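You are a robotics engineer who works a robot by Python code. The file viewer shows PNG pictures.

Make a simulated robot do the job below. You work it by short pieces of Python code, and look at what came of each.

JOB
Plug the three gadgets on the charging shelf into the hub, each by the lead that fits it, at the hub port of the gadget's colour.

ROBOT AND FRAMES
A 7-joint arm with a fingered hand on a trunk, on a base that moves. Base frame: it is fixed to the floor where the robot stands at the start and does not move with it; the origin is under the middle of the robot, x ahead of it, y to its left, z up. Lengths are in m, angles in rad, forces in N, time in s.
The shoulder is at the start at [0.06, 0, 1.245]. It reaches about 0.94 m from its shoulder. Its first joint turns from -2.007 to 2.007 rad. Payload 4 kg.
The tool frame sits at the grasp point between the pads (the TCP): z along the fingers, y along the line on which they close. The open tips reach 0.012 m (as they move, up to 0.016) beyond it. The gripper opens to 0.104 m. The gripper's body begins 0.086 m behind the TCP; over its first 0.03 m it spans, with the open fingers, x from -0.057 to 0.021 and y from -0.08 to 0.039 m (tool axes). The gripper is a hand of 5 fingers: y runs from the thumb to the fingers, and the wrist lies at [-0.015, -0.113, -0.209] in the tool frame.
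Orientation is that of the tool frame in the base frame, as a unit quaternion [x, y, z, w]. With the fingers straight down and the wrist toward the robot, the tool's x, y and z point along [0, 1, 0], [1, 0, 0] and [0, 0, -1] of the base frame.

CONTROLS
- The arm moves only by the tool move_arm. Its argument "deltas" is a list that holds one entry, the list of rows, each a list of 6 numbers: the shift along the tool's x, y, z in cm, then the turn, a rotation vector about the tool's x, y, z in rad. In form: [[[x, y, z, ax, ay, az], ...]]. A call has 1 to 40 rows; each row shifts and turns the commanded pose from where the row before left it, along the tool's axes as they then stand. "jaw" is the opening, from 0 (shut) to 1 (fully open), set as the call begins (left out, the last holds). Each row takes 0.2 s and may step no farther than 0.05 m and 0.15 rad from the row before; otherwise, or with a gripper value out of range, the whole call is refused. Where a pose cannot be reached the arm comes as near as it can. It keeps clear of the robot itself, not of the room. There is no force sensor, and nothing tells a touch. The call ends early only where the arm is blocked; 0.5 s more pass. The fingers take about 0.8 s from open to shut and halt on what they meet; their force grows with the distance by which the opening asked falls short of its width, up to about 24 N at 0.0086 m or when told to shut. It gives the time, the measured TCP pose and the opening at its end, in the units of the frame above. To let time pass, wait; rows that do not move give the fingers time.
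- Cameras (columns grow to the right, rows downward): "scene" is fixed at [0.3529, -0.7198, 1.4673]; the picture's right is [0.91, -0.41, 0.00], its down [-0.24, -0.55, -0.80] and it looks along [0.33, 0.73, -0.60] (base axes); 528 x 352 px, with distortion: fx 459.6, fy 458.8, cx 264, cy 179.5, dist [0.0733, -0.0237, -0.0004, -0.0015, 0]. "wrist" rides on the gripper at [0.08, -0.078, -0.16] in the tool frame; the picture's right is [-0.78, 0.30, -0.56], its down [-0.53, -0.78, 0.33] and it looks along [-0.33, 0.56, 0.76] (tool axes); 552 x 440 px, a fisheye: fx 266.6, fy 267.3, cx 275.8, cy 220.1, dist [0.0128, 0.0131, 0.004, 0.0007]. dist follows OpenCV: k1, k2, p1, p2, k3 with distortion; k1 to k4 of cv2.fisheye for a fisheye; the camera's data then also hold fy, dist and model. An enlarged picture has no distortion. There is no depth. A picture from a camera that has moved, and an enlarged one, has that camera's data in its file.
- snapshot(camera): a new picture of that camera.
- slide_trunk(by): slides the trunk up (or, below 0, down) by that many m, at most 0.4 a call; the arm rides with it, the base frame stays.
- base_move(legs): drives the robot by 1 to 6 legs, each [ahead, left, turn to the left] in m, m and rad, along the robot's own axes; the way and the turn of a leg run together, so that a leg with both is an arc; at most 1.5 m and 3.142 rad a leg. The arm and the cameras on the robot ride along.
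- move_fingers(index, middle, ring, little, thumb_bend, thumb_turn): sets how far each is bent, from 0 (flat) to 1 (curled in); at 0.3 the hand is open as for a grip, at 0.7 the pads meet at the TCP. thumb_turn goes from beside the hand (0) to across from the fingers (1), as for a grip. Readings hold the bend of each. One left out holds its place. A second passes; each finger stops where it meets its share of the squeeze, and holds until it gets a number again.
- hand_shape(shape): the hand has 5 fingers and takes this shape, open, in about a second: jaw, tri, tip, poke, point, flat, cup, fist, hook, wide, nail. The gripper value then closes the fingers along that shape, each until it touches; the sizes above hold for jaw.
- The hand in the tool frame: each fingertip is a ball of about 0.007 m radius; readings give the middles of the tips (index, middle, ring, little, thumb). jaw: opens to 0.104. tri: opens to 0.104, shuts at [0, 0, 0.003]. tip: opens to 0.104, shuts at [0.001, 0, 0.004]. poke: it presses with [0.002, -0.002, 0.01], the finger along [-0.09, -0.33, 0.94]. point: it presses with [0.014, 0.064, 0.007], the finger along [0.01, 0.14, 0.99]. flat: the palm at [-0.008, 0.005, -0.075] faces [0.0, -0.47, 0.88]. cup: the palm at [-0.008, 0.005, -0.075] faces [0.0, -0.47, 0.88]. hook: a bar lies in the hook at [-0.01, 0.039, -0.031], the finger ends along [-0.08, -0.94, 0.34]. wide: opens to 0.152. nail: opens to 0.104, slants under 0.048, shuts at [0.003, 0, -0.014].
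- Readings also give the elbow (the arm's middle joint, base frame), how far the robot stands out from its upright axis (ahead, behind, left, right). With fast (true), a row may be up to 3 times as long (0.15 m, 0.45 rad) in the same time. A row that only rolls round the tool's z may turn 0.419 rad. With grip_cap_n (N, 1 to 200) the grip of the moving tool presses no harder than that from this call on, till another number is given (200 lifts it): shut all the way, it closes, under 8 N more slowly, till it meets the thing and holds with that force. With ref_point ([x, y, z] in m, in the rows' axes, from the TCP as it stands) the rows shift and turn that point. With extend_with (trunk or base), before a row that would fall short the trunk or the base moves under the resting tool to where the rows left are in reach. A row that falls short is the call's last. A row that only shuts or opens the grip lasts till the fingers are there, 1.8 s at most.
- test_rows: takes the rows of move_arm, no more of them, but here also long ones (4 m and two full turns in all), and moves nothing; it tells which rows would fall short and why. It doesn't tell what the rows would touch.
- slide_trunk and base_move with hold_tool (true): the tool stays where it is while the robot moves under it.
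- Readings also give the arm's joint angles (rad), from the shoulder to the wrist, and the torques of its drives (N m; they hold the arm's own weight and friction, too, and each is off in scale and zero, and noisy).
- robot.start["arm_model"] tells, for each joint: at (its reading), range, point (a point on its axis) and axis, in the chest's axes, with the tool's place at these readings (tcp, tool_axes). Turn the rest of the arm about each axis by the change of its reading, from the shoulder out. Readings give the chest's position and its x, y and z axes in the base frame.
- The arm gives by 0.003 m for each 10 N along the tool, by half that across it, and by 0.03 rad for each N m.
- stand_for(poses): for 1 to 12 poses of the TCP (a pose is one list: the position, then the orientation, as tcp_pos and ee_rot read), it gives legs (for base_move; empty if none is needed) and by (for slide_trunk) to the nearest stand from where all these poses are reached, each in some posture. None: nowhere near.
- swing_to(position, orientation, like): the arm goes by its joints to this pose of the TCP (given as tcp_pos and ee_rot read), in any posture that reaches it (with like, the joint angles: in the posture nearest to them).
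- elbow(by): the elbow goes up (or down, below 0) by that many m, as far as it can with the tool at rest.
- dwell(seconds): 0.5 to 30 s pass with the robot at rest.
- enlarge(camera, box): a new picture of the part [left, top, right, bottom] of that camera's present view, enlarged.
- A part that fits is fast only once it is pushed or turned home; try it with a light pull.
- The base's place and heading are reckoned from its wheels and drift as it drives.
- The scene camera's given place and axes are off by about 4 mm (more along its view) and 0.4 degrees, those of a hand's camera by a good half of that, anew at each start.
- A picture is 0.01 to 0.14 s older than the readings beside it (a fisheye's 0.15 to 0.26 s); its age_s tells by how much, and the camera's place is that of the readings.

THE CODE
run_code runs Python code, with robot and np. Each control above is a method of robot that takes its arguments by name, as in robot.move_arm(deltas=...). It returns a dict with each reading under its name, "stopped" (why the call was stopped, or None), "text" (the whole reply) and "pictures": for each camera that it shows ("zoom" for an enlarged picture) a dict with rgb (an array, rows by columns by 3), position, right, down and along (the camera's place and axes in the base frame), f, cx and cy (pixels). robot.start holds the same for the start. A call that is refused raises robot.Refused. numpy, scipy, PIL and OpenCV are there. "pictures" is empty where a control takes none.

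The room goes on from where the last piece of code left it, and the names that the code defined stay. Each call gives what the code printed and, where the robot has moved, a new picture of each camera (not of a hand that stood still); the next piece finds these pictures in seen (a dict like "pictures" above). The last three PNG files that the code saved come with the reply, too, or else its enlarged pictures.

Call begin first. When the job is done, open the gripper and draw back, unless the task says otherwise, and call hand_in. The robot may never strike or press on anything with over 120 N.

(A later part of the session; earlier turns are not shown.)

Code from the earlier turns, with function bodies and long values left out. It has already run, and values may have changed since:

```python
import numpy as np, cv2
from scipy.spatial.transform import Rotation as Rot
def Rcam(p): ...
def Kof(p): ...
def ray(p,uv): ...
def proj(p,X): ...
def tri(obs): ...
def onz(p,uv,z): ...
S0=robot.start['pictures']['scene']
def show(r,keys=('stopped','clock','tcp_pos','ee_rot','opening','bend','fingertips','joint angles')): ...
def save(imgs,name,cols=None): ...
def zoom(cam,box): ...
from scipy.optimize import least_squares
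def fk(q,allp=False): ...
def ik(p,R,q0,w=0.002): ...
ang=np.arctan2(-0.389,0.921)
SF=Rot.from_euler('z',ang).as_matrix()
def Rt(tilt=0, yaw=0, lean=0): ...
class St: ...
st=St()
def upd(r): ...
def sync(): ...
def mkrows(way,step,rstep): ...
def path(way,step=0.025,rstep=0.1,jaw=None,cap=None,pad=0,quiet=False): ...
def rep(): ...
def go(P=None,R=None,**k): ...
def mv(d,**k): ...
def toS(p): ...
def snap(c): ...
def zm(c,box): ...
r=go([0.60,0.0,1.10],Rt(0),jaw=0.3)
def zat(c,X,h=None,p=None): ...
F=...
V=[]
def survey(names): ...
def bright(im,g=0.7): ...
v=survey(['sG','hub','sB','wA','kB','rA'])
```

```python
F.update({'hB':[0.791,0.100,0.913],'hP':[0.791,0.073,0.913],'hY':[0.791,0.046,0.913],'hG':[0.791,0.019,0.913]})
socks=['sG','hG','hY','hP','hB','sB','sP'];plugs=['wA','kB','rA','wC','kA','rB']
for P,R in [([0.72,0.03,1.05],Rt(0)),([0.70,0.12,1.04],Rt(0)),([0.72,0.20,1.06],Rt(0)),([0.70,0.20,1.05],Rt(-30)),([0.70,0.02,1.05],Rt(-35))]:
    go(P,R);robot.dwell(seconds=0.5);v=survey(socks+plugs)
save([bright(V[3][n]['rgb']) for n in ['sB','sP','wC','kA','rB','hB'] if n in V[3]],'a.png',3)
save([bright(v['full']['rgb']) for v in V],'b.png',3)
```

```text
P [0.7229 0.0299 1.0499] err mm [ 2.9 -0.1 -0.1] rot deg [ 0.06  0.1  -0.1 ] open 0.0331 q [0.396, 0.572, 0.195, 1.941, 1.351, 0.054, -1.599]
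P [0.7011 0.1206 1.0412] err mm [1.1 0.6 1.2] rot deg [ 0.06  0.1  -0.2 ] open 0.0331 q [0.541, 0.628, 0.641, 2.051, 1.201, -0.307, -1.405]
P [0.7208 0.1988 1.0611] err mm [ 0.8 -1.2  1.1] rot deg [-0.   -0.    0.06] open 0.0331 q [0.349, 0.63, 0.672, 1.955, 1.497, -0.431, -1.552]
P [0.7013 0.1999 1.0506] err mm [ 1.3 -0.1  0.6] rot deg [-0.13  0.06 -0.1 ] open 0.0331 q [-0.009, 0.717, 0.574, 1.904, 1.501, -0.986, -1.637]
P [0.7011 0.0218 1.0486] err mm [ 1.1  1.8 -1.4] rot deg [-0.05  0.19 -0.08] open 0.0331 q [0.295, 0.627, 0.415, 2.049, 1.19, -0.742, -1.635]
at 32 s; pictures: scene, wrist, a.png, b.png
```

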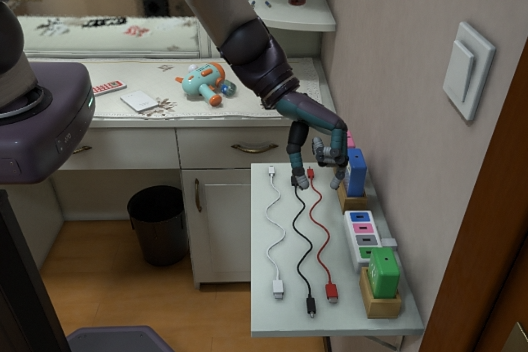

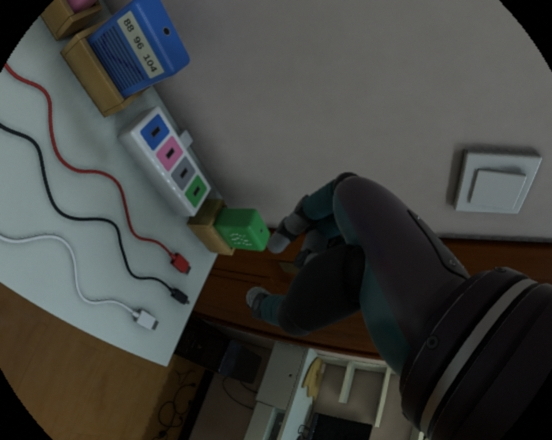

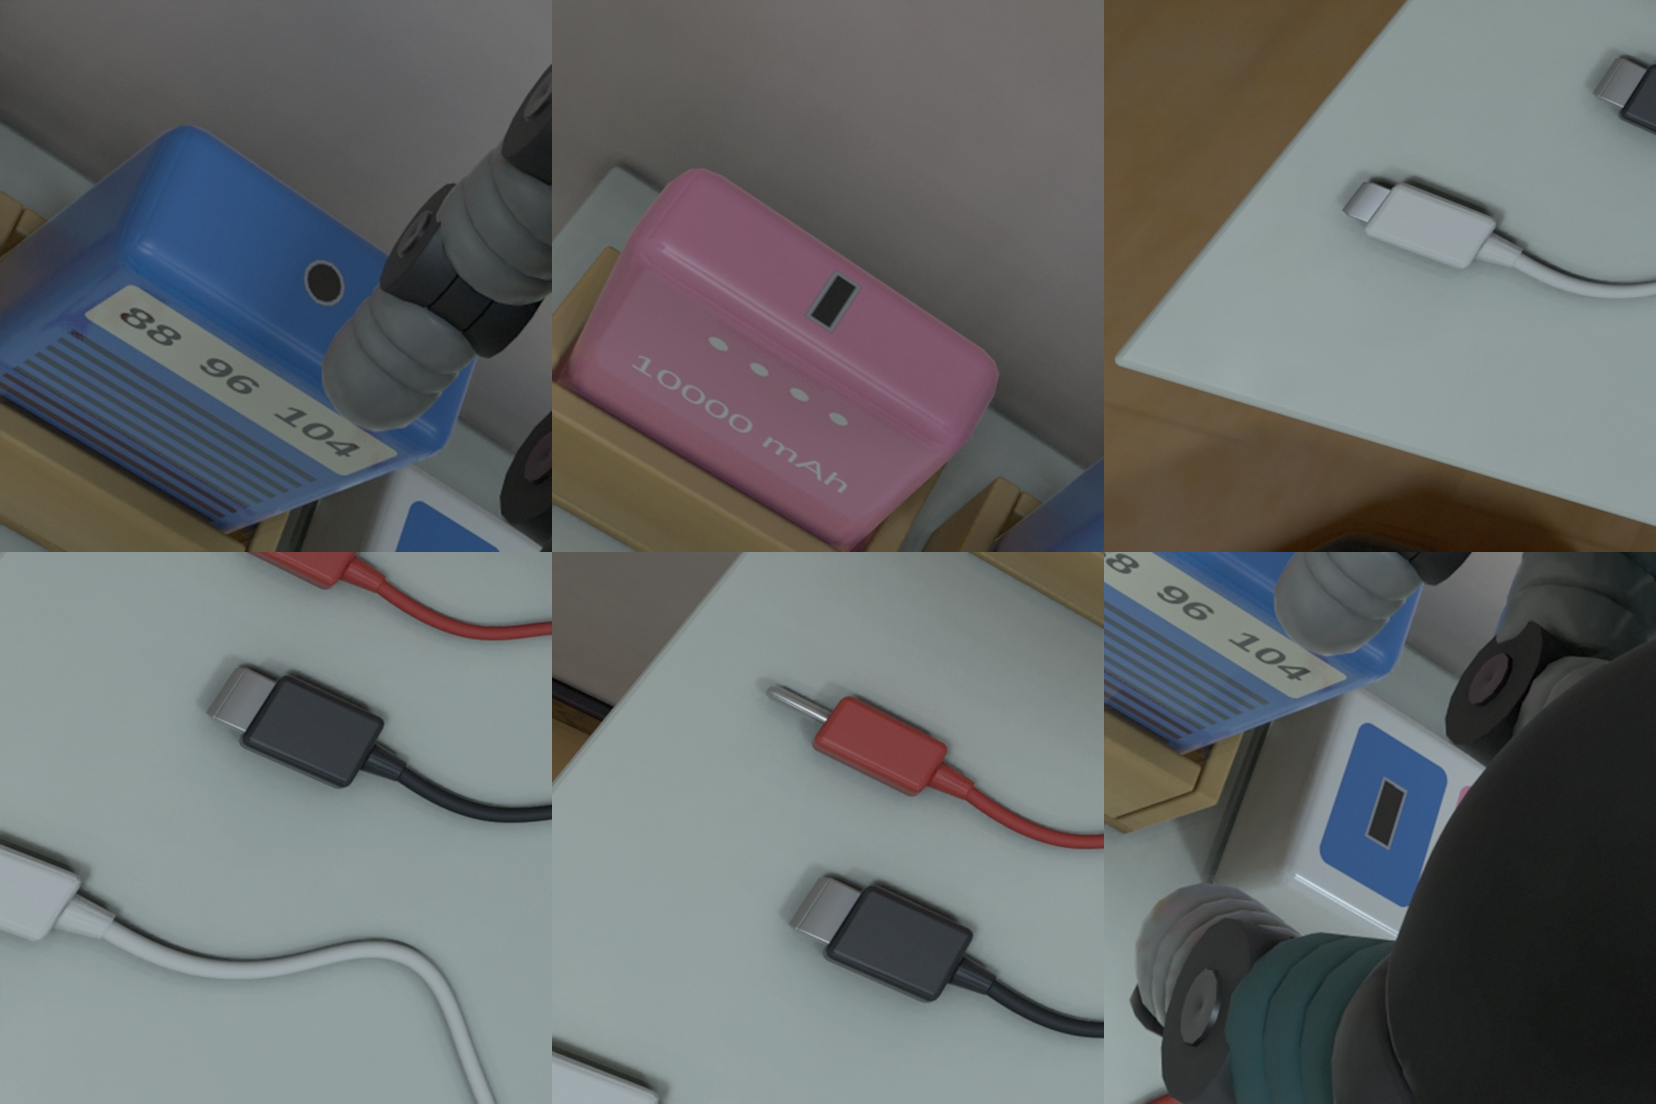

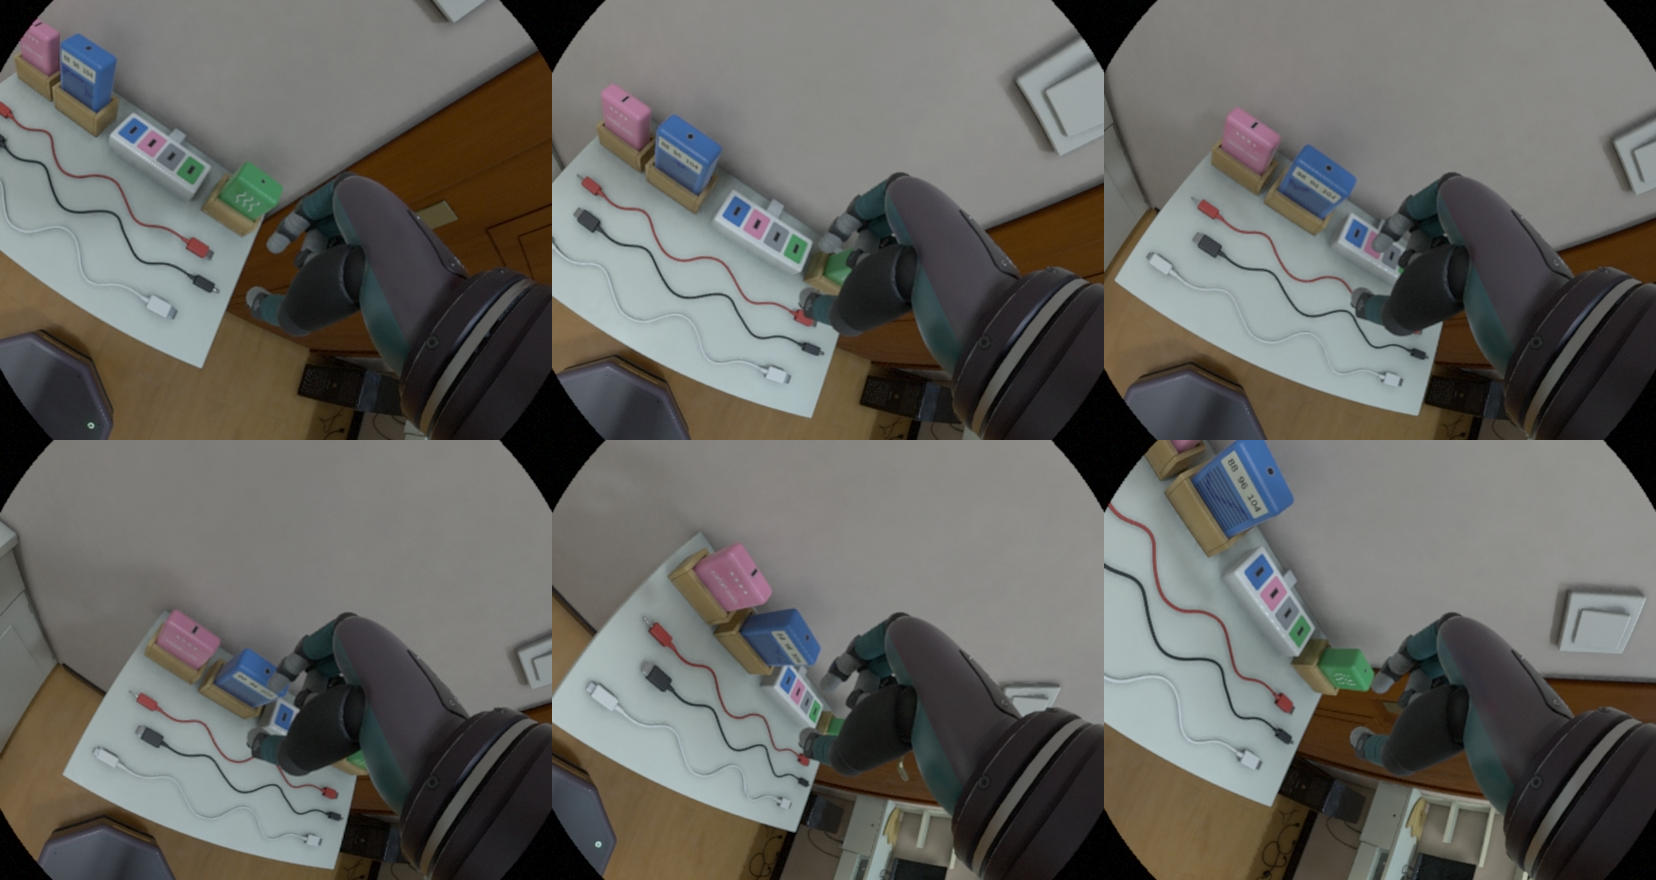

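```python
for P,R in [([0.70,0.02,1.05],Rt(30)),([0.70,0.20,1.06],Rt(30)),([0.70,0.12,1.08],Rt(0,25,-10)),([0.55,-0.02,1.10],Rt(0,-15,10))]:
    go(P,R);robot.dwell(seconds=0.5);v=survey(socks+plugs)
sp=snap('scene');VS={'full':sp}
for n in socks+plugs: VS[n]=zat('scene',F[n],30,sp)
def blob(z,X,maxd=70,thr=0.55):
    im=z['rgb'].astype(float);g=im.max(2);u=proj(z,X)
    out=[]
    loc=g[int(max(0,u[1]-maxd)):int(u[1]+maxd),int(max(0,u[0]-maxd)):int(u[0]+maxd)]
    if loc.size==0: return None
    t=thr*np.median(loc)
    n,lab,stt,cen=cv2.connectedComponentsWithStats((g<t).astype(np.uint8))
    for i in range(1,n):
        if 40<stt[i,4]<4000 and np.linalg.norm(cen[i]-u)<maxd:
            m=(lab==i).astype(np.uint8);ring=cv2.dilate(m,np.ones((9,9)))-cv2.dilate(m,np.ones((3,3)))
            if g[ring>0].mean()>1.45*t: out.append((np.linalg.norm(cen[i]-u),cen[i],m))
    return min(out,key=lambda o:o[0])[1:] if out else None
OBS=[];th=[]
for i,v in enumerate(V+[VS]):
    for n in socks:
        if n in v:
            b=blob(v[n],F[n])
            if b is None: continue
            OBS.append((i if v is not VS else -1,n,v[n],b[0],b[1]))
            c=b[0].astype(int);im=np.pad(bright(v[n]['rgb']),((60,60),(60,60),(0,0)))[c[1]:c[1]+120,c[0]:c[0]+120].copy()
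            cv2.putText(im,f'{len(OBS)-1}:{i}{n}',(2,12),0,0.45,(255,255,0));cv2.circle(im,(60,60),1,(255,0,0));th.append(im)
save(th,'a.png',10)
```

```text
P [0.7009 0.0184 1.0506] err mm [ 0.9 -1.6  0.6] rot deg [ 0.22 -0.12 -0.12] open 0.0331 q [0.744, 0.712, 0.283, 1.864, 1.244, 0.574, -1.464]
P [0.7003 0.1983 1.0603] err mm [ 0.3 -1.7  0.3] rot deg [ 0.21  0.05 -0.17] open 0.0331 q [0.48, 0.634, 0.476, 2.051, 1.984, 0.272, -1.913]
P [0.7001 0.1201 1.0798] err mm [ 0.1  0.1 -0.2] rot deg [-0.05 -0.05 -0.06] open 0.0331 q [0.058, 0.496, -0.03, 1.854, 0.592, 0.44, -1.012]
P [ 0.55   -0.0193  1.0995] err mm [-0.   0.7 -0.5] rot deg [-0.18  0.04  0.19] open 0.0331 q [1.826, 0.557, 1.447, 2.527, 0.738, -0.414, -1.203]
at 44 s; pictures: scene, wrist, a.png
```

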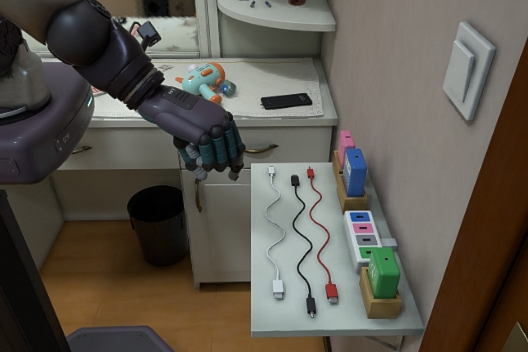

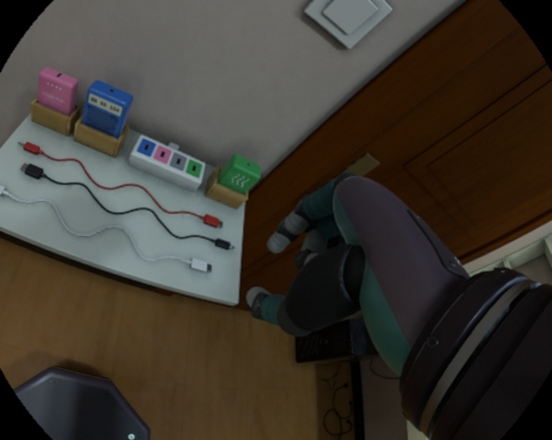

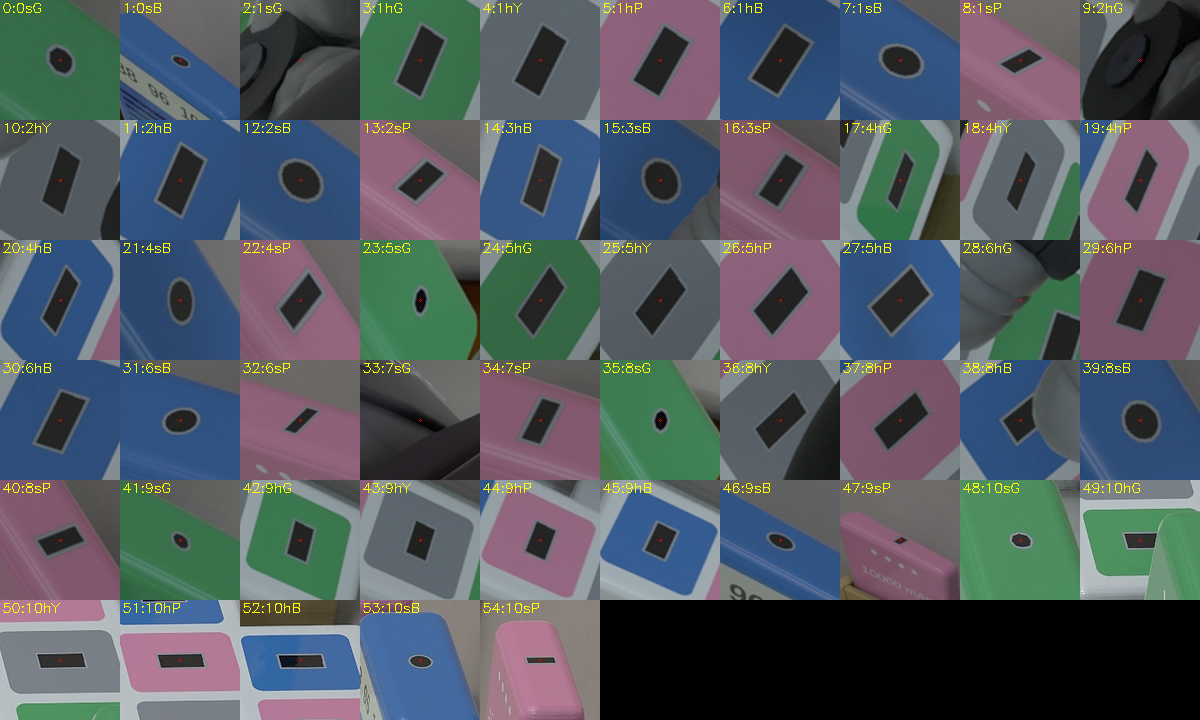

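```python
OB=[o for k,o in enumerate(OBS) if k not in (2,9,28,33,38,49)]
def corr(p,x):
    q=dict(p);Rc=Rcam(p);U,_,Vt=np.linalg.svd(Rc);Rc=U@Vt
    Rn=Rc@Rot.from_rotvec(x[3:]).as_matrix();q['position']=np.array(p['position'])+Rc@x[:3]
    q['right'],q['down'],q['along']=Rn.T;return q
def pin(p,X):
    c=(np.asarray(X)-p['position'])@Rcam(p);return np.stack([p['f']*c[...,0]/c[...,2]+p['cx'],p['f']*c[...,1]/c[...,2]+p['cy']],-1)
def ba(OB,names,nv,sp=0.0004,sr=0.0015):
    def unpack(x): return x[:6],x[6:12],x[12:12+6*nv].reshape(nv,6),x[12+6*nv:].reshape(-1,3)
    def f(x):
        w,s,pv,X=unpack(x);res=[]
        cache={}
        for o in OB:
            i,n,z,uv=o[:4]
            if i not in cache: cache[i]=corr(z,s if i<0 else w+pv[i])
            q=dict(cache[i]);q.update(f=z['f'],cx=z['cx'],cy=z['cy'])
            res.append((pin(q,X[names.index(n)])-uv)/(0.7 if n in socks else 2))
        return np.r_[np.concatenate(res),w[:3]/0.0025,w[3:]/0.005,s[:3]/0.015,s[3:]/0.012,(pv[:,:3]/sp).ravel(),(pv[:,3:]/sr).ravel()]
    x0=np.r_[np.zeros(12+6*nv),np.concatenate([F[n] for n in names])]
    s=least_squares(f,x0,x_scale=1e-3);return unpack(s.x),s
(w,sc,pv,X),s=ba(OB,socks,len(V))
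print('wrist',w,'scene',sc);print((pv*1000).round(2));print(dict(zip(socks,X)));print(s.cost,np.abs(s.fun[:2*len(OB)]).max())
cov=np.linalg.inv(s.jac.T@s.jac);print(np.sqrt(np.diag(cov))[:12]*1000,np.sqrt(np.diag(cov))[-3:]*1000)
```

```text
wrist [ 0.0002  0.0003 -0.0003 -0.0028 -0.0023 -0.0022] scene [-0.0031  0.0042 -0.0058  0.0025  0.0026  0.0032]
[[-0.09 -0.05 -0.28  0.76 -0.95 -0.03]
 [-0.16 -0.18  0.02  0.97 -0.46 -0.13]
 [ 0.19  0.02  0.56 -0.2  -0.47  1.89]
 [-0.17  0.2  -0.18 -0.65 -0.49 -0.63]
 [ 0.02  0.22 -0.05 -1.69  0.36 -0.49]
 [-0.01 -0.07 -0.14  0.23 -0.22 -0.09]
 [ 0.29 -0.18 -0.06  0.78  1.21  0.35]
 [-0.22 -0.07 -0.04  0.33 -1.03  0.02]
 [ 0.13 -0.1  -0.03  0.12  0.84 -0.11]
 [ 0.03  0.22  0.18 -0.91  1.   -0.97]]
{'sG': array([ 0.7907, -0.0648,  0.9728]), 'hG': array([0.7905, 0.0081, 0.9124]), 'hY': array([0.7906, 0.038 , 0.9122]), 'hP': array([0.7907, 0.0679, 0.9122]), 'hB': array([0.7908, 0.0978, 0.9123]), 'sB': array([0.7912, 0.1806, 0.9889]), 'sP': array([0.7913, 0.2704, 0.977 ])}
10.160642177969159 0.8679221312479513
[0.7384 1.0288 0.7961 1.6358 2.1574 1.616  3.3501 3.4456 2.8635 4.0436 3.5031 2.8102] [1.1803 0.6844 0.6709]
at 44 s; pictures: none, as the robot has not moved
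```

```python
CW,CS=w.copy(),sc.copy()
for n,x in zip(socks,X): F[n]=x.copy()
def cal(p,extra=0):
    isS=np.linalg.norm(np.array(p['position'])-SF.T@S0['position'])<1e-3
    return corr(p,CS if isS else CW+extra)
# socket sizes
for n in socks:
    out=[]
    for o in OB:
        if o[1]!=n or o[0]<0: continue
        q=cal(o[2],pv[o[0]]);ys,xs=np.nonzero(o[4])
        d=np.stack([(xs-q['cx'])/q['f'],(ys-q['cy'])/q['f'],np.ones(len(xs))],1)@Rcam(q).T
        Pn=q['position']+d*((F[n][2]-q['position'][2])/d[:,2])[:,None]
        ev,evec=np.linalg.eigh(np.cov(Pn[:,:2].T));k=4 if n in('sG','sB') else 12**.5
        out.append(np.r_[1000*k*np.sqrt(ev),np.degrees(np.arctan(evec[1,1]/evec[0,1]))])
    print(n,np.median(out,0).round(2))
def ortho(q,C,half=0.03,n=500,grid=True):
    t=np.linspace(half,-half,n);A,B=np.meshgrid(C[0]+t,C[1]+t,indexing='ij')
    uv=pin(q,np.stack([A,B,np.full_like(A,C[2])],-1)).astype(np.float32)
    im=bright(cv2.remap(q['rgb'],uv[...,0],uv[...,1],cv2.INTER_CUBIC))
    if grid:
        for ax in(0,1):
            for g in np.arange(np.ceil((C[ax]-half)*100),(C[ax]+half)*100):
                k=int(round((C[ax]+half-g/100)/(2*half)*(n-1)))
                if ax==0: im[k,::4]=(255,255,0);cv2.putText(im,f'{g:.0f}',(0,k-2),0,0.4,(255,255,0))
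                else: im[::4,k]=(255,255,0);cv2.putText(im,f'{g:.0f}',(k+2,10),0,0.4,(255,255,0))
    return im
ims=[]
for i in (0,6,5): ims.append(ortho(cal(V[i]['rA'],pv[i]),[0.72,-0.055,0.885]))
ims.append(ortho(cal(VS['rA']),[0.72,-0.055,0.885]))
save(ims,'a.png',2)
```

```text
sG [ 4.24  4.43 19.99]
hG [ 5.5  13.08  0.04]
hY [ 5.49 13.07  0.16]
hP [ 5.71 13.26  0.17]
hB [ 5.65 13.21  0.09]
sB [6.38 6.52 0.11]
sP [ 3.49  9.45 -0.08]
at 44 s; pictures: a.png
```

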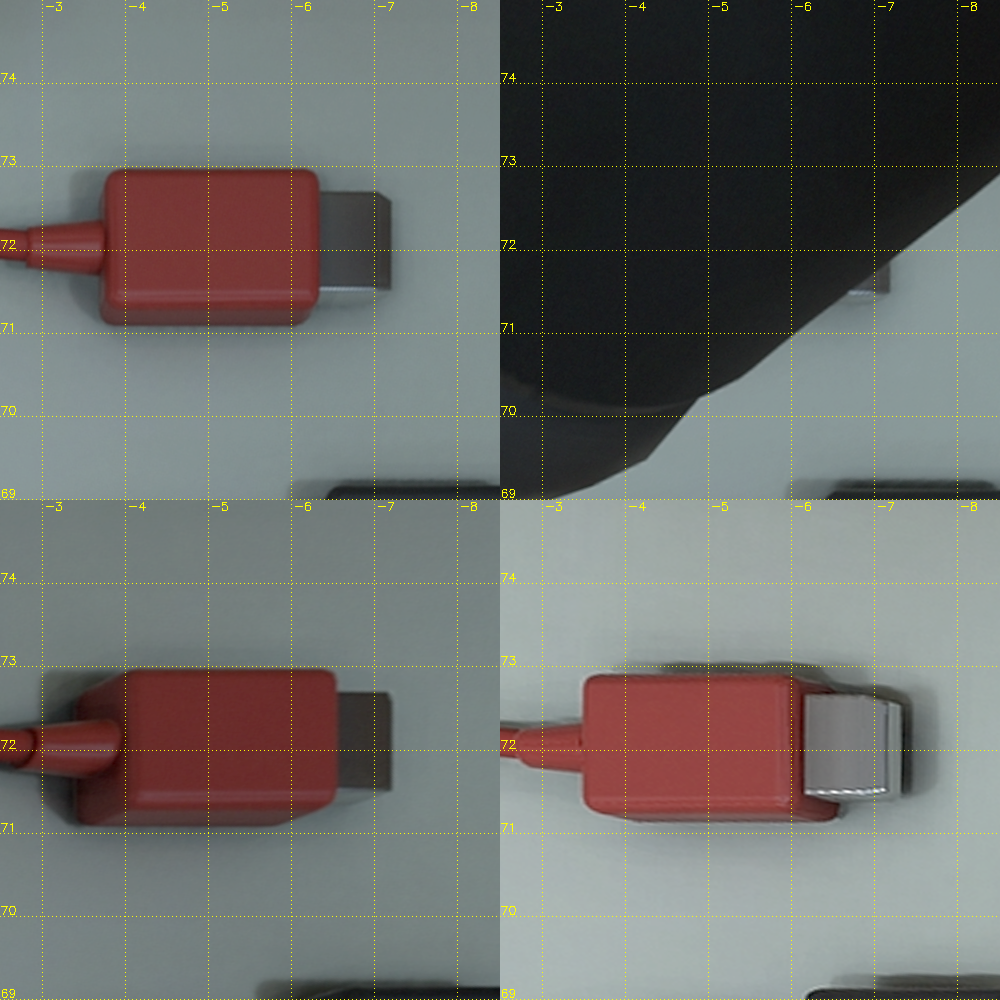

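```python
C={'wA':[0.637,-0.04,0.885],'kB':[0.683,-0.075,0.885],'wC':[0.636,0.28,0.885],'kA':[0.675,0.24,0.885],'rB':[0.705,0.27,0.885]}
ims=[]
for n in ['wA','kB']:
    ims+= [ortho(cal(V[i][n],pv[i]),C[n]) for i in (0,5)]+[ortho(cal(VS[n]),C[n])]
save(ims,'a.png',3)
ims=[]
for n in ['wC','kA','rB']:
    ims+= [ortho(cal(V[i][n],pv[i]),C[n]) for i in (3,4)]+[ortho(cal(VS[n]),C[n])]
save(ims,'b.png',3)
```

```text
at 44 s; pictures: a.png, b.png
```

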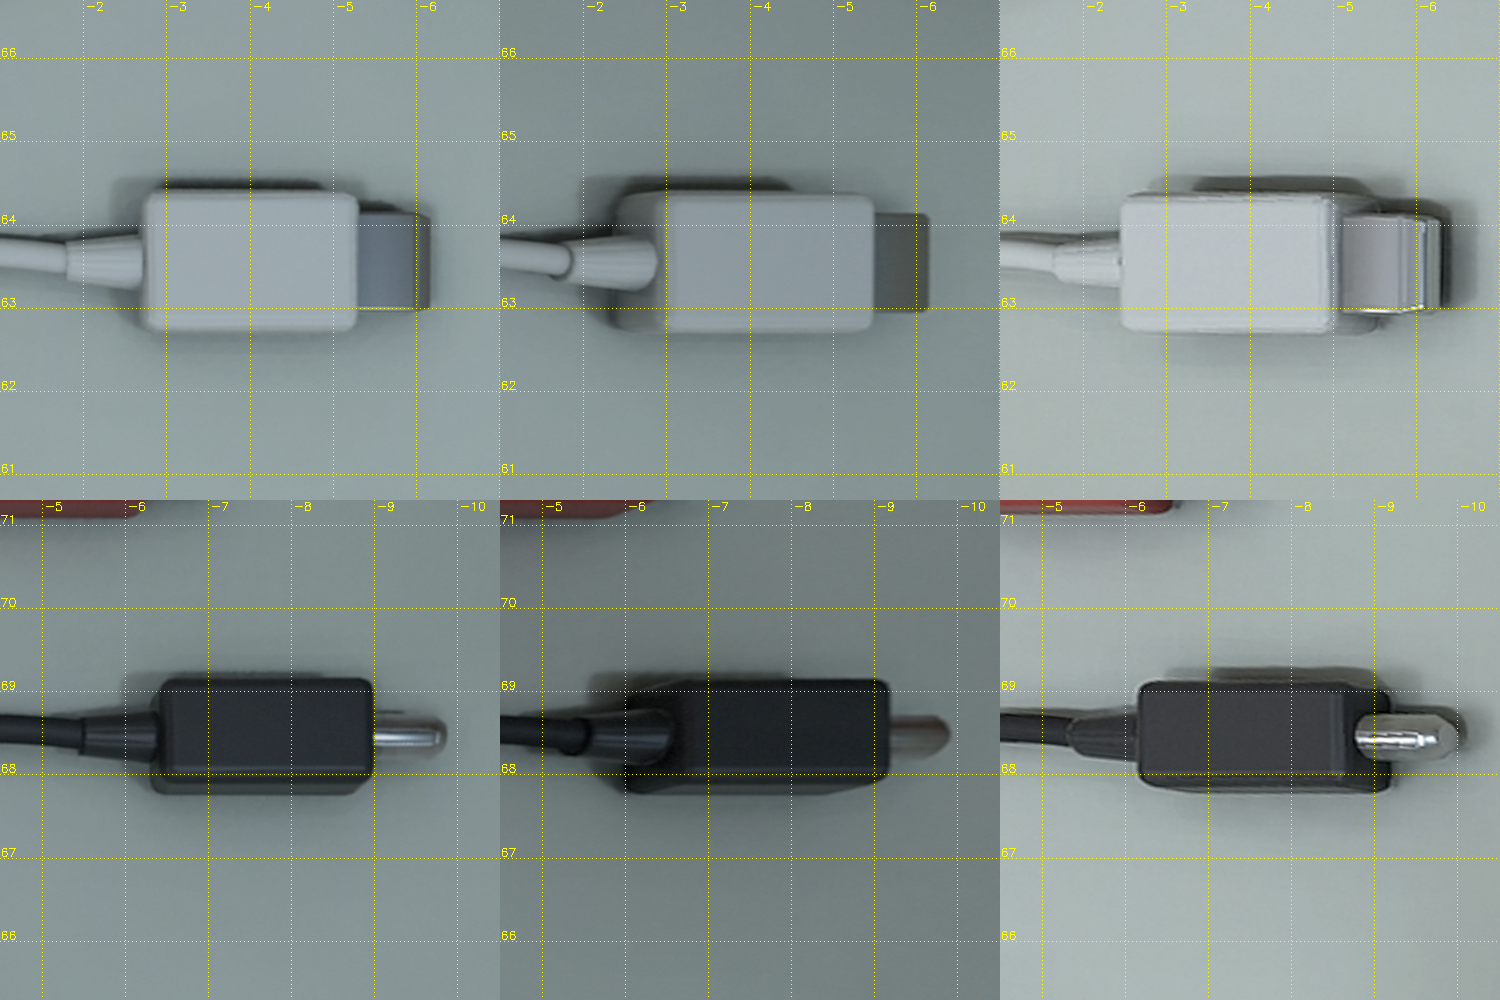

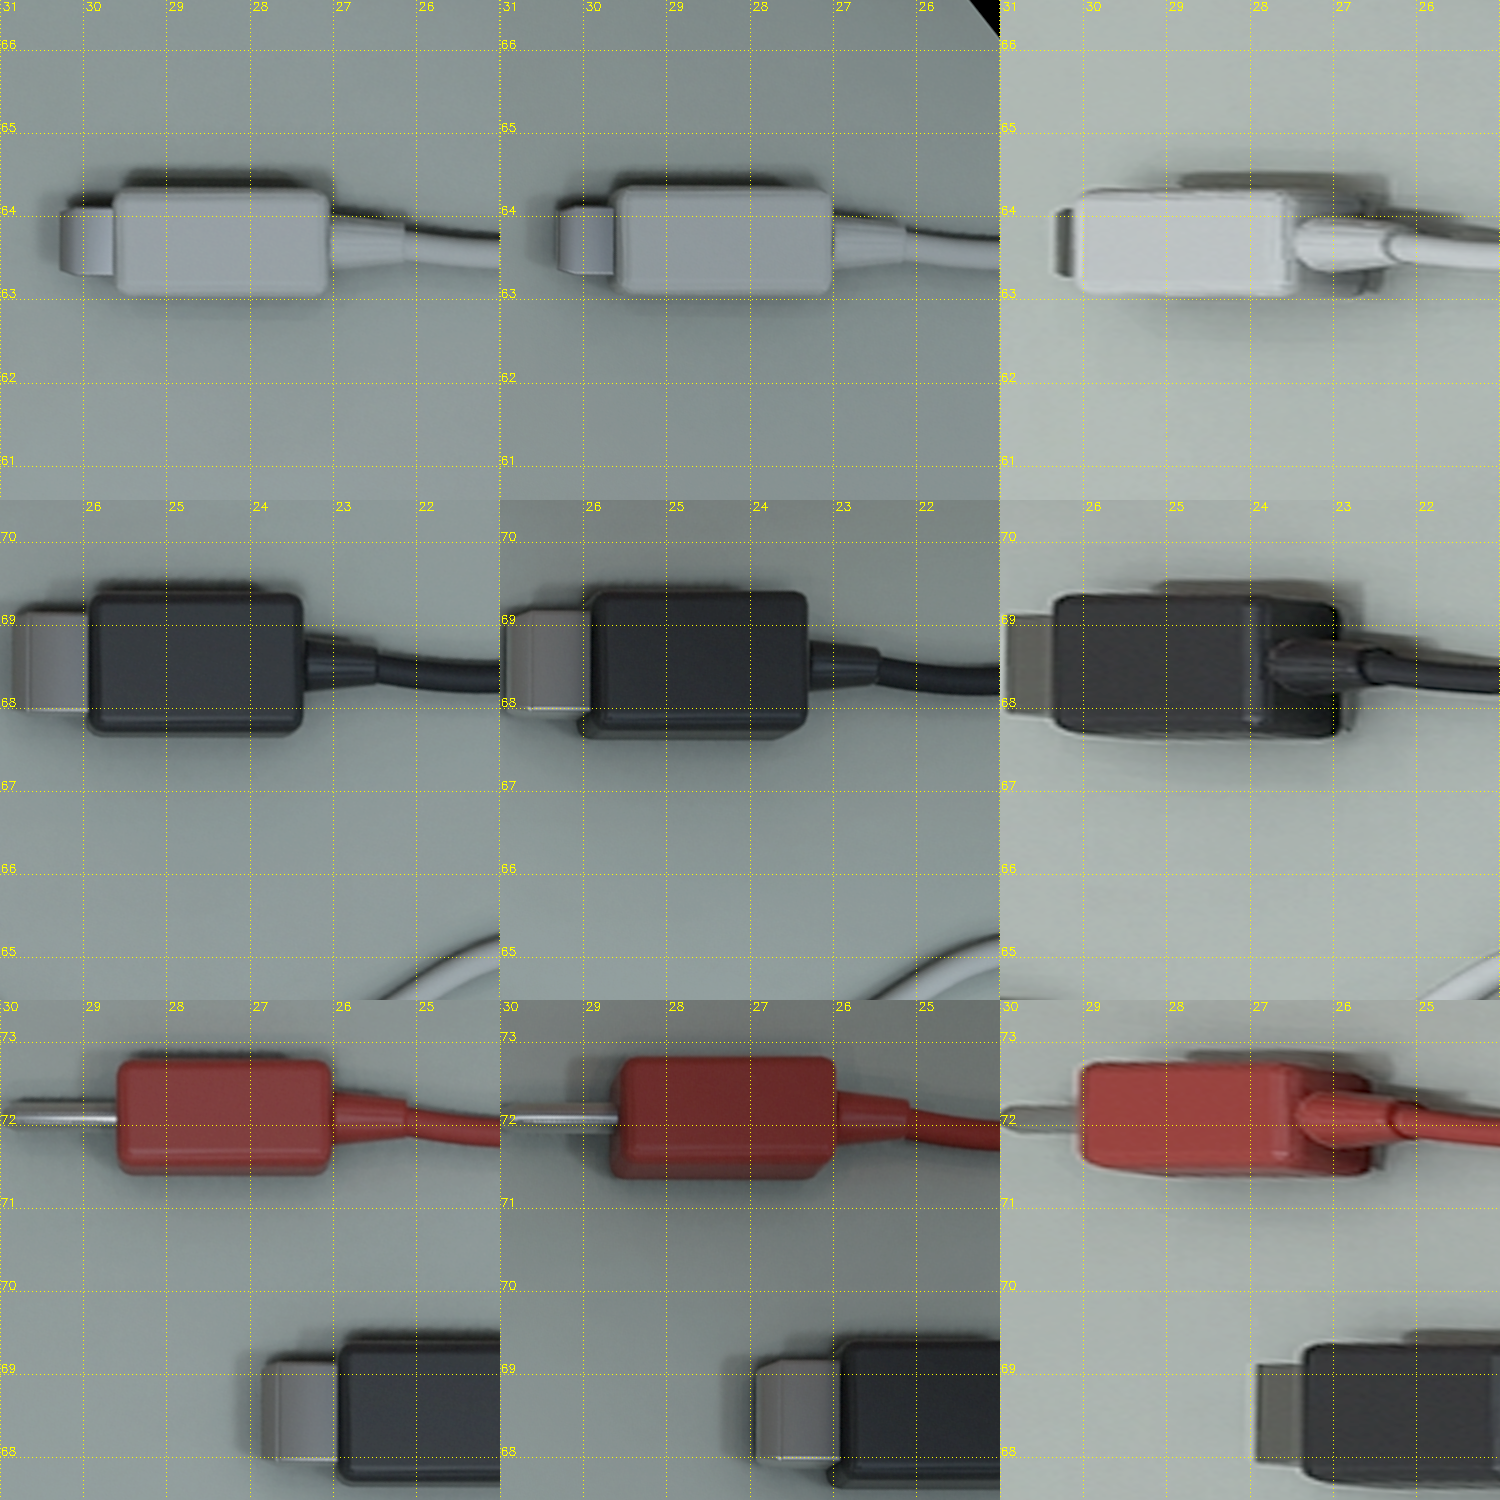

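```python
sF=cal(VS['full'])
for n,uv in [('near front',(251,331)),('near back',(424,330)),('far front',(251.5,163.5))]: print(n,onz(sF,uv,0.880))
bgbox=[130,40,400,220]
go([0.56,-0.0,1.10],Rt(0),jaw=0.17)
HV=[]
for R in [Rt(0,0,0),Rt(35,0,0),Rt(0,-45,0),Rt(0,-90,25),Rt(0,-70,0),Rt(0,30,0),Rt(-35,0,0)]:
    go([0.60,0.0,1.10],R);robot.dwell(seconds=0.5);HV.append(zm('scene',bgbox))
print(st.r['fingertips'])
go([0.50,0.1,1.15],Rt(0))
save([bright(h['rgb']) for h in HV],'a.png',3)
```

```text
near front [ 0.5919 -0.1165  0.88  ]
near back [ 0.8469 -0.1193  0.88  ]
far front [0.593  0.3209 0.88  ]
P [0.5591 0.0009 1.1004] err mm [-0.9  0.9  0.4] rot deg [-0.16 -0.03  0.06] open 0.0197 q [1.499, 0.264, 1.075, 2.374, 0.834, 0.091, -1.326]
P [0.6003 0.001  1.0985] err mm [ 0.3  1.  -1.5] rot deg [-0.16 -0.03  0.06] open 0.0171 q [1.133, 0.295, 0.766, 2.267, 0.759, 0.091, -1.194]
P [ 0.6019 -0.0004  1.0994] err mm [ 1.9 -0.4 -0.6] rot deg [-0.02  0.04  0.26] open 0.0171 q [1.372, 0.623, 0.757, 2.07, 0.84, 0.595, -1.255]
P [0.6008 0.0007 1.0996] err mm [ 0.8  0.7 -0.4] rot deg [ 0.06  0.32 -0.31] open 0.0171 q [-0.913, 0.497, -1.203, 2.267, 0.51, 0.162, 0.19]
P [ 0.6    -0.0001  1.1006] err mm [-0.  -0.1  0.6] rot deg [-0.16  0.17 -0.2 ] open 0.0171 q [-1.234, 1.527, -1.56, 2.025, 0.595, 0.878, 1.155]
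P [0.6008 0.0004 1.0992] err mm [ 0.8  0.4 -0.8] rot deg [-0.06 -0.15 -0.08] open 0.0171 q [-1.089, 0.904, -1.461, 2.155, 0.672, 0.55, 0.562]
P [ 0.6007 -0.0014  1.0994] err mm [ 0.7 -1.4 -0.6] rot deg [-0.22  0.07 -0.13] open 0.0171 q [1.14, 0.375, 0.668, 2.11, 0.712, 0.506, -1.662]
P [0.5993 0.0004 1.1003] err mm [-0.7  0.4  0.3] rot deg [0.24 0.03 0.07] open 0.0171 q [0.15, 0.232, 0.152, 2.358, 1.215, -0.531, -1.59]
[[-0.0011, 0.0162, 0.004], [-0.0082, -0.0039, -0.0466], [-0.0245, -0.0075, -0.0552], [-0.0353, -0.0082, -0.0615], [-0.0001, -0.0164, 0.0029]]
P [0.5015 0.1007 1.1499] err mm [ 1.5  0.7 -0.1] rot deg [0.03 0.25 0.31] open 0.0171 q [1.63, 1.154, 2.108, 2.555, 1.653, -1.182, -1.991]
at 72 s; pictures: scene, wrist, a.png
```

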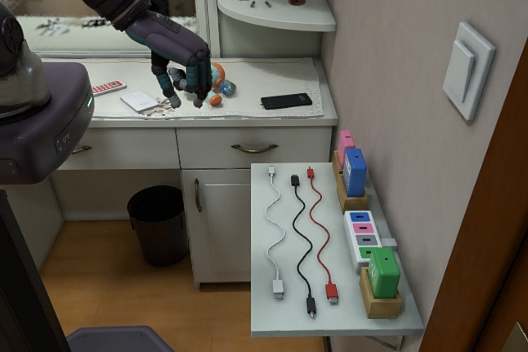

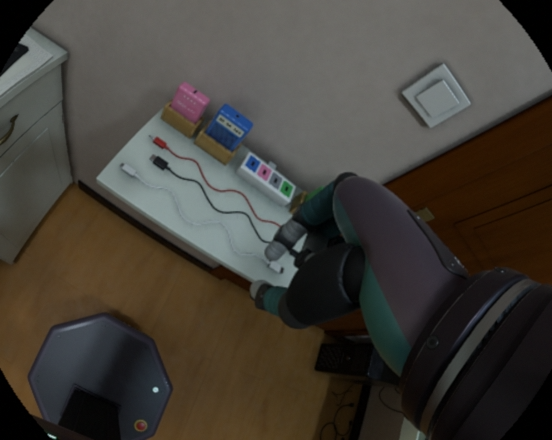

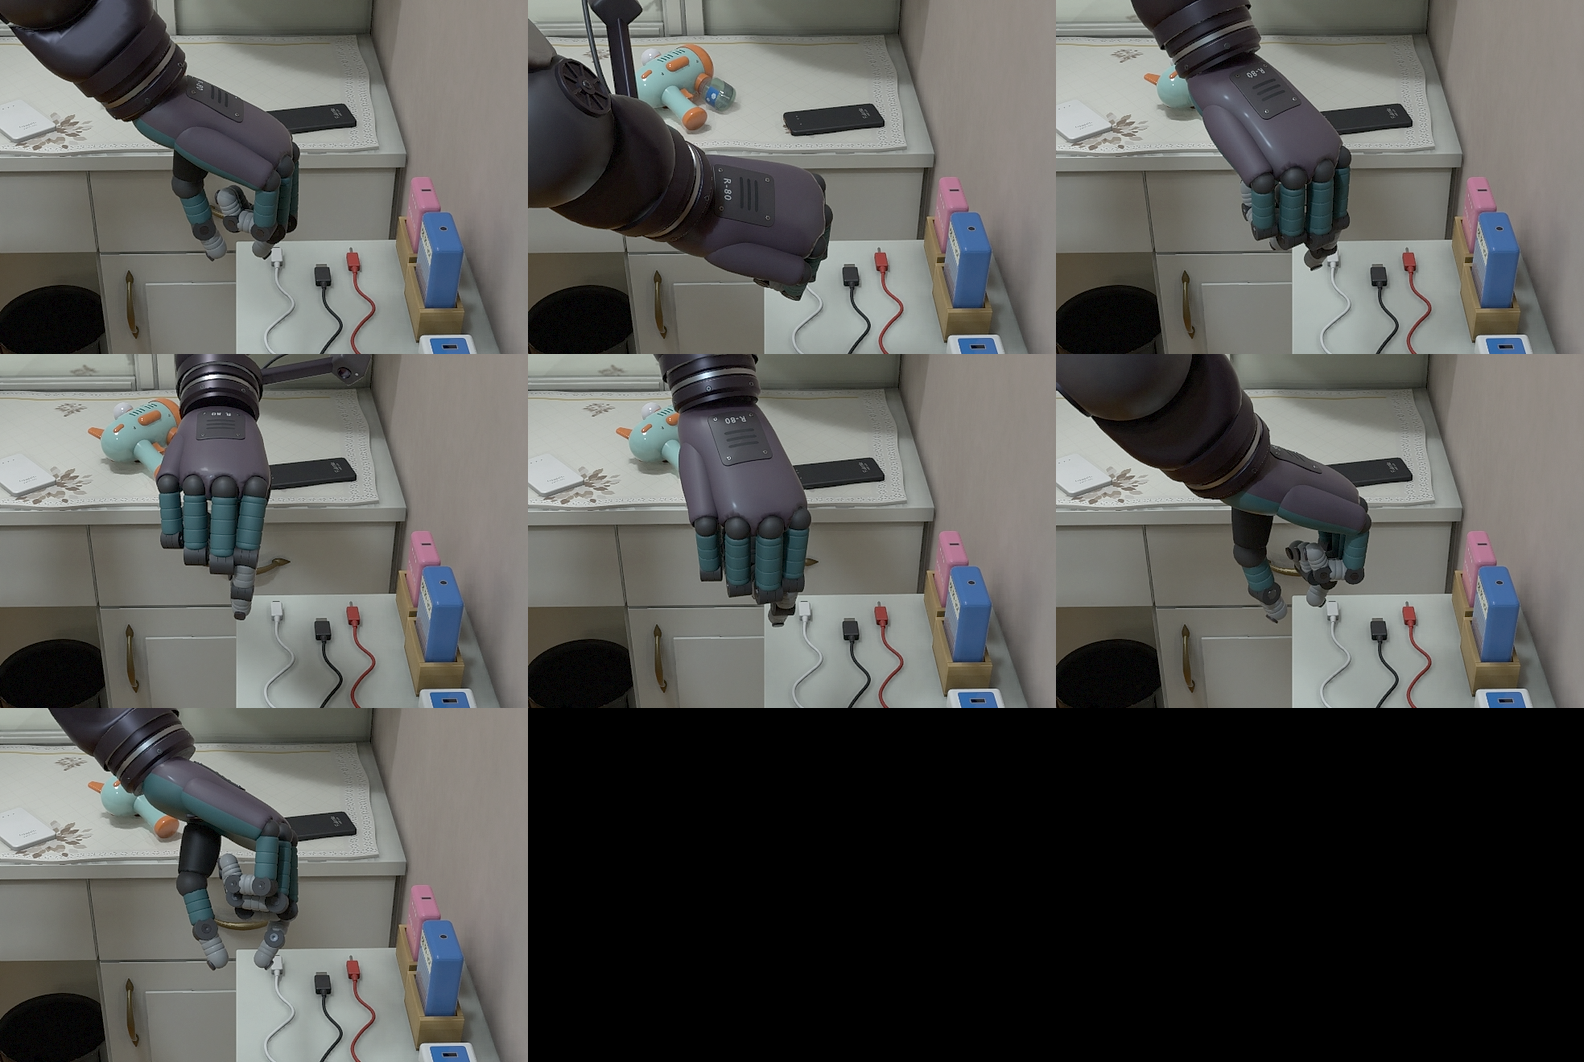

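```python
def orthoP(q,O,ex,ey,xr,yr,ppm=4000,gs=0.01):
    xs=np.arange(xr[0],xr[1],1/ppm);ys=np.arange(yr[0],yr[1],1/ppm);Xg,Yg=np.meshgrid(xs,ys)
    uv=pin(q,O+Xg[...,None]*ex+Yg[...,None]*ey).astype(np.float32)
    im=bright(cv2.remap(q['rgb'],uv[...,0],uv[...,1],cv2.INTER_CUBIC),0.6)
    for g in np.arange(np.ceil(xr[0]/gs),xr[1]/gs):
        k=min(int(round((g*gs-xr[0])*ppm)),im.shape[1]-1);im[::4,k]=(255,255,0);cv2.putText(im,f'{g*gs*100:.0f}',(k+2,10),0,0.4,(255,0,0))
    for g in np.arange(np.ceil(yr[0]/gs),yr[1]/gs):
        k=min(int(round((g*gs-yr[0])*ppm)),im.shape[0]-1);im[k,::4]=(255,255,0);cv2.putText(im,f'{g*gs*100:.0f}',(0,k-2),0,0.4,(255,0,0))
    return im
h=HV[3];a=orthoP(cal(h),h['P']+0.03*h['R'][:,1],h['R'][:,0],h['R'][:,2],(-0.08,0.12),(-0.2,0.02))
h=HV[6];b=orthoP(cal(h),h['P']-0.0*h['R'][:,0],h['R'][:,1],h['R'][:,2],(-0.12,0.08),(-0.2,0.02))
save([a,b],'a.png')
print(cal(HV[3])['position'], HV[3]['R'].T@(cal(HV[3])['position']-HV[3]['P']), HV[6]['R'].T@(cal(HV[6])['position']-HV[6]['P']))
```

```text
[ 0.6019 -0.5329  1.4674] [ 0.0027  0.6382 -0.1055] [-0.6474  0.0018  0.0025]
at 72 s; pictures: a.png
```

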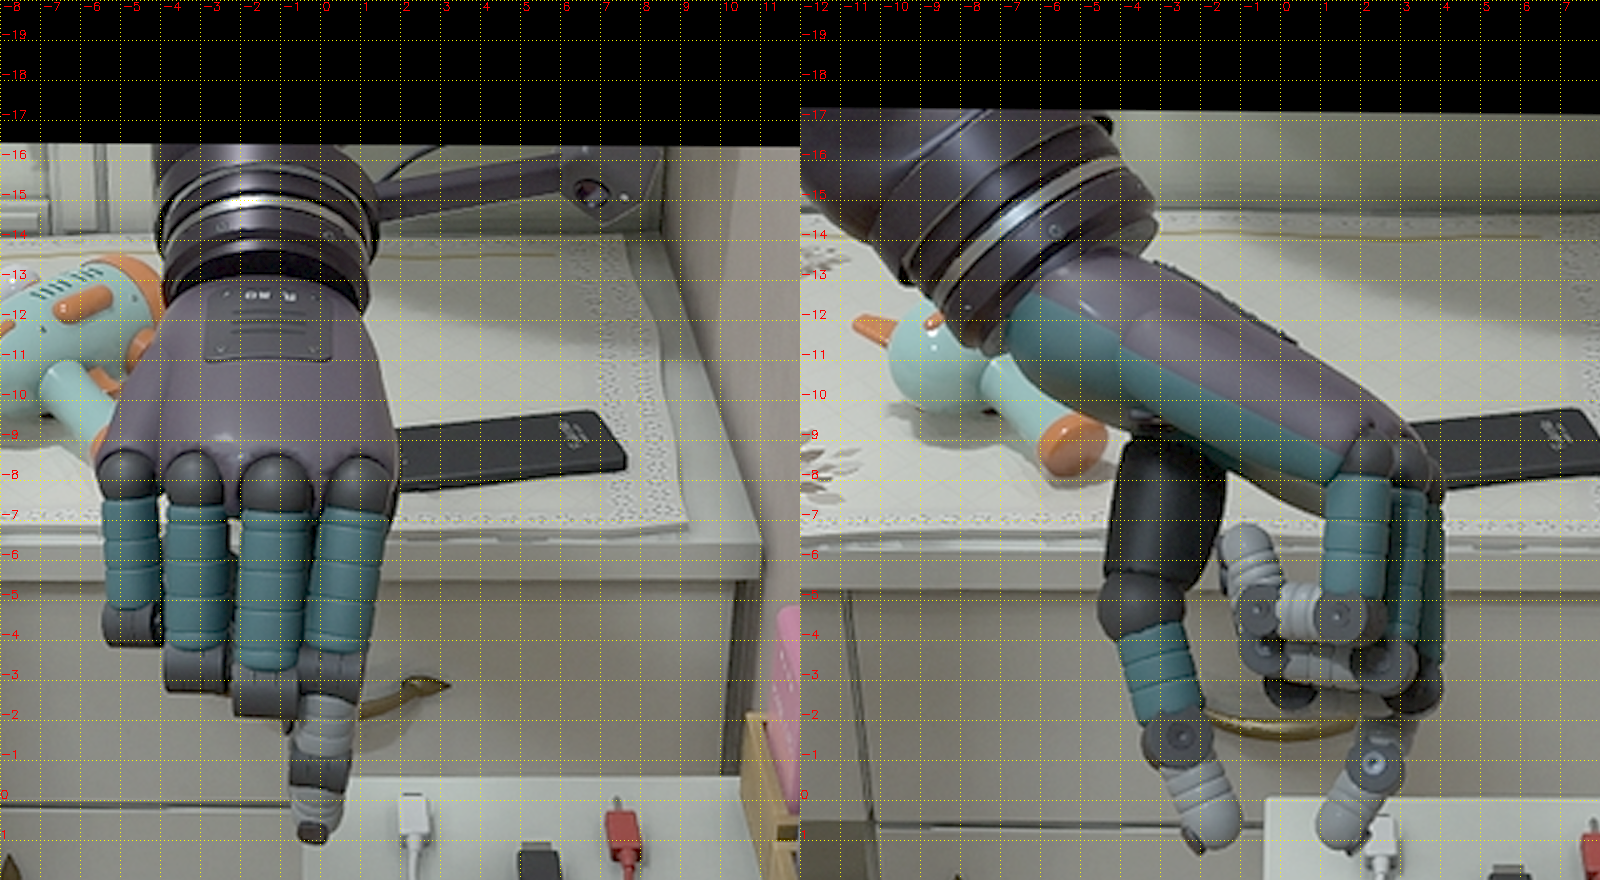

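```python
def orthoF(q,z,ar,br,ppm=3000):
    A,B=np.meshgrid(np.arange(ar[1],ar[0],-1/ppm),np.arange(br[1],br[0],-1/ppm),indexing='ij')
    uv=proj(q,np.stack([A,B,np.full_like(A,z)],-1).reshape(-1,3)).reshape(A.shape+(2,)).astype(np.float32)
    im=bright(cv2.remap(q['rgb'],uv[...,0],uv[...,1],cv2.INTER_CUBIC))
    for g in np.arange(np.ceil(ar[0]*50),ar[1]*50):
        k=min(im.shape[0]-1,int(round((ar[1]-g/50)*ppm)));im[k,::4]=(255,255,0);cv2.putText(im,f'{g*2:.0f}',(0,k-2),0,0.4,(255,0,0))
    for g in np.arange(np.ceil(br[0]*50),br[1]*50):
        k=min(im.shape[1]-1,int(round((br[1]-g/50)*ppm)));im[::4,k]=(255,255,0);cv2.putText(im,f'{g*2:.0f}',(k+2,10),0,0.4,(255,0,0))
    return im
save([orthoF(cal(V[1]['full']),0.88,(0.70,0.86),(-0.14,0.34)),orthoF(cal(V[3]['full']),0.88,(0.70,0.86),(-0.14,0.34)),orthoF(cal(V[0]['full']),0.88,(0.70,0.86),(-0.14,0.34))],'a.png',1)
save([ortho(cal(V[0]['sG']),F['sG'],0.05),ortho(cal(V[2]['sB']),F['sB'],0.05),ortho(cal(V[3]['sP']),F['sP'],0.05)],'b.png')
```

```text
at 72 s; pictures: a.png, b.png
```

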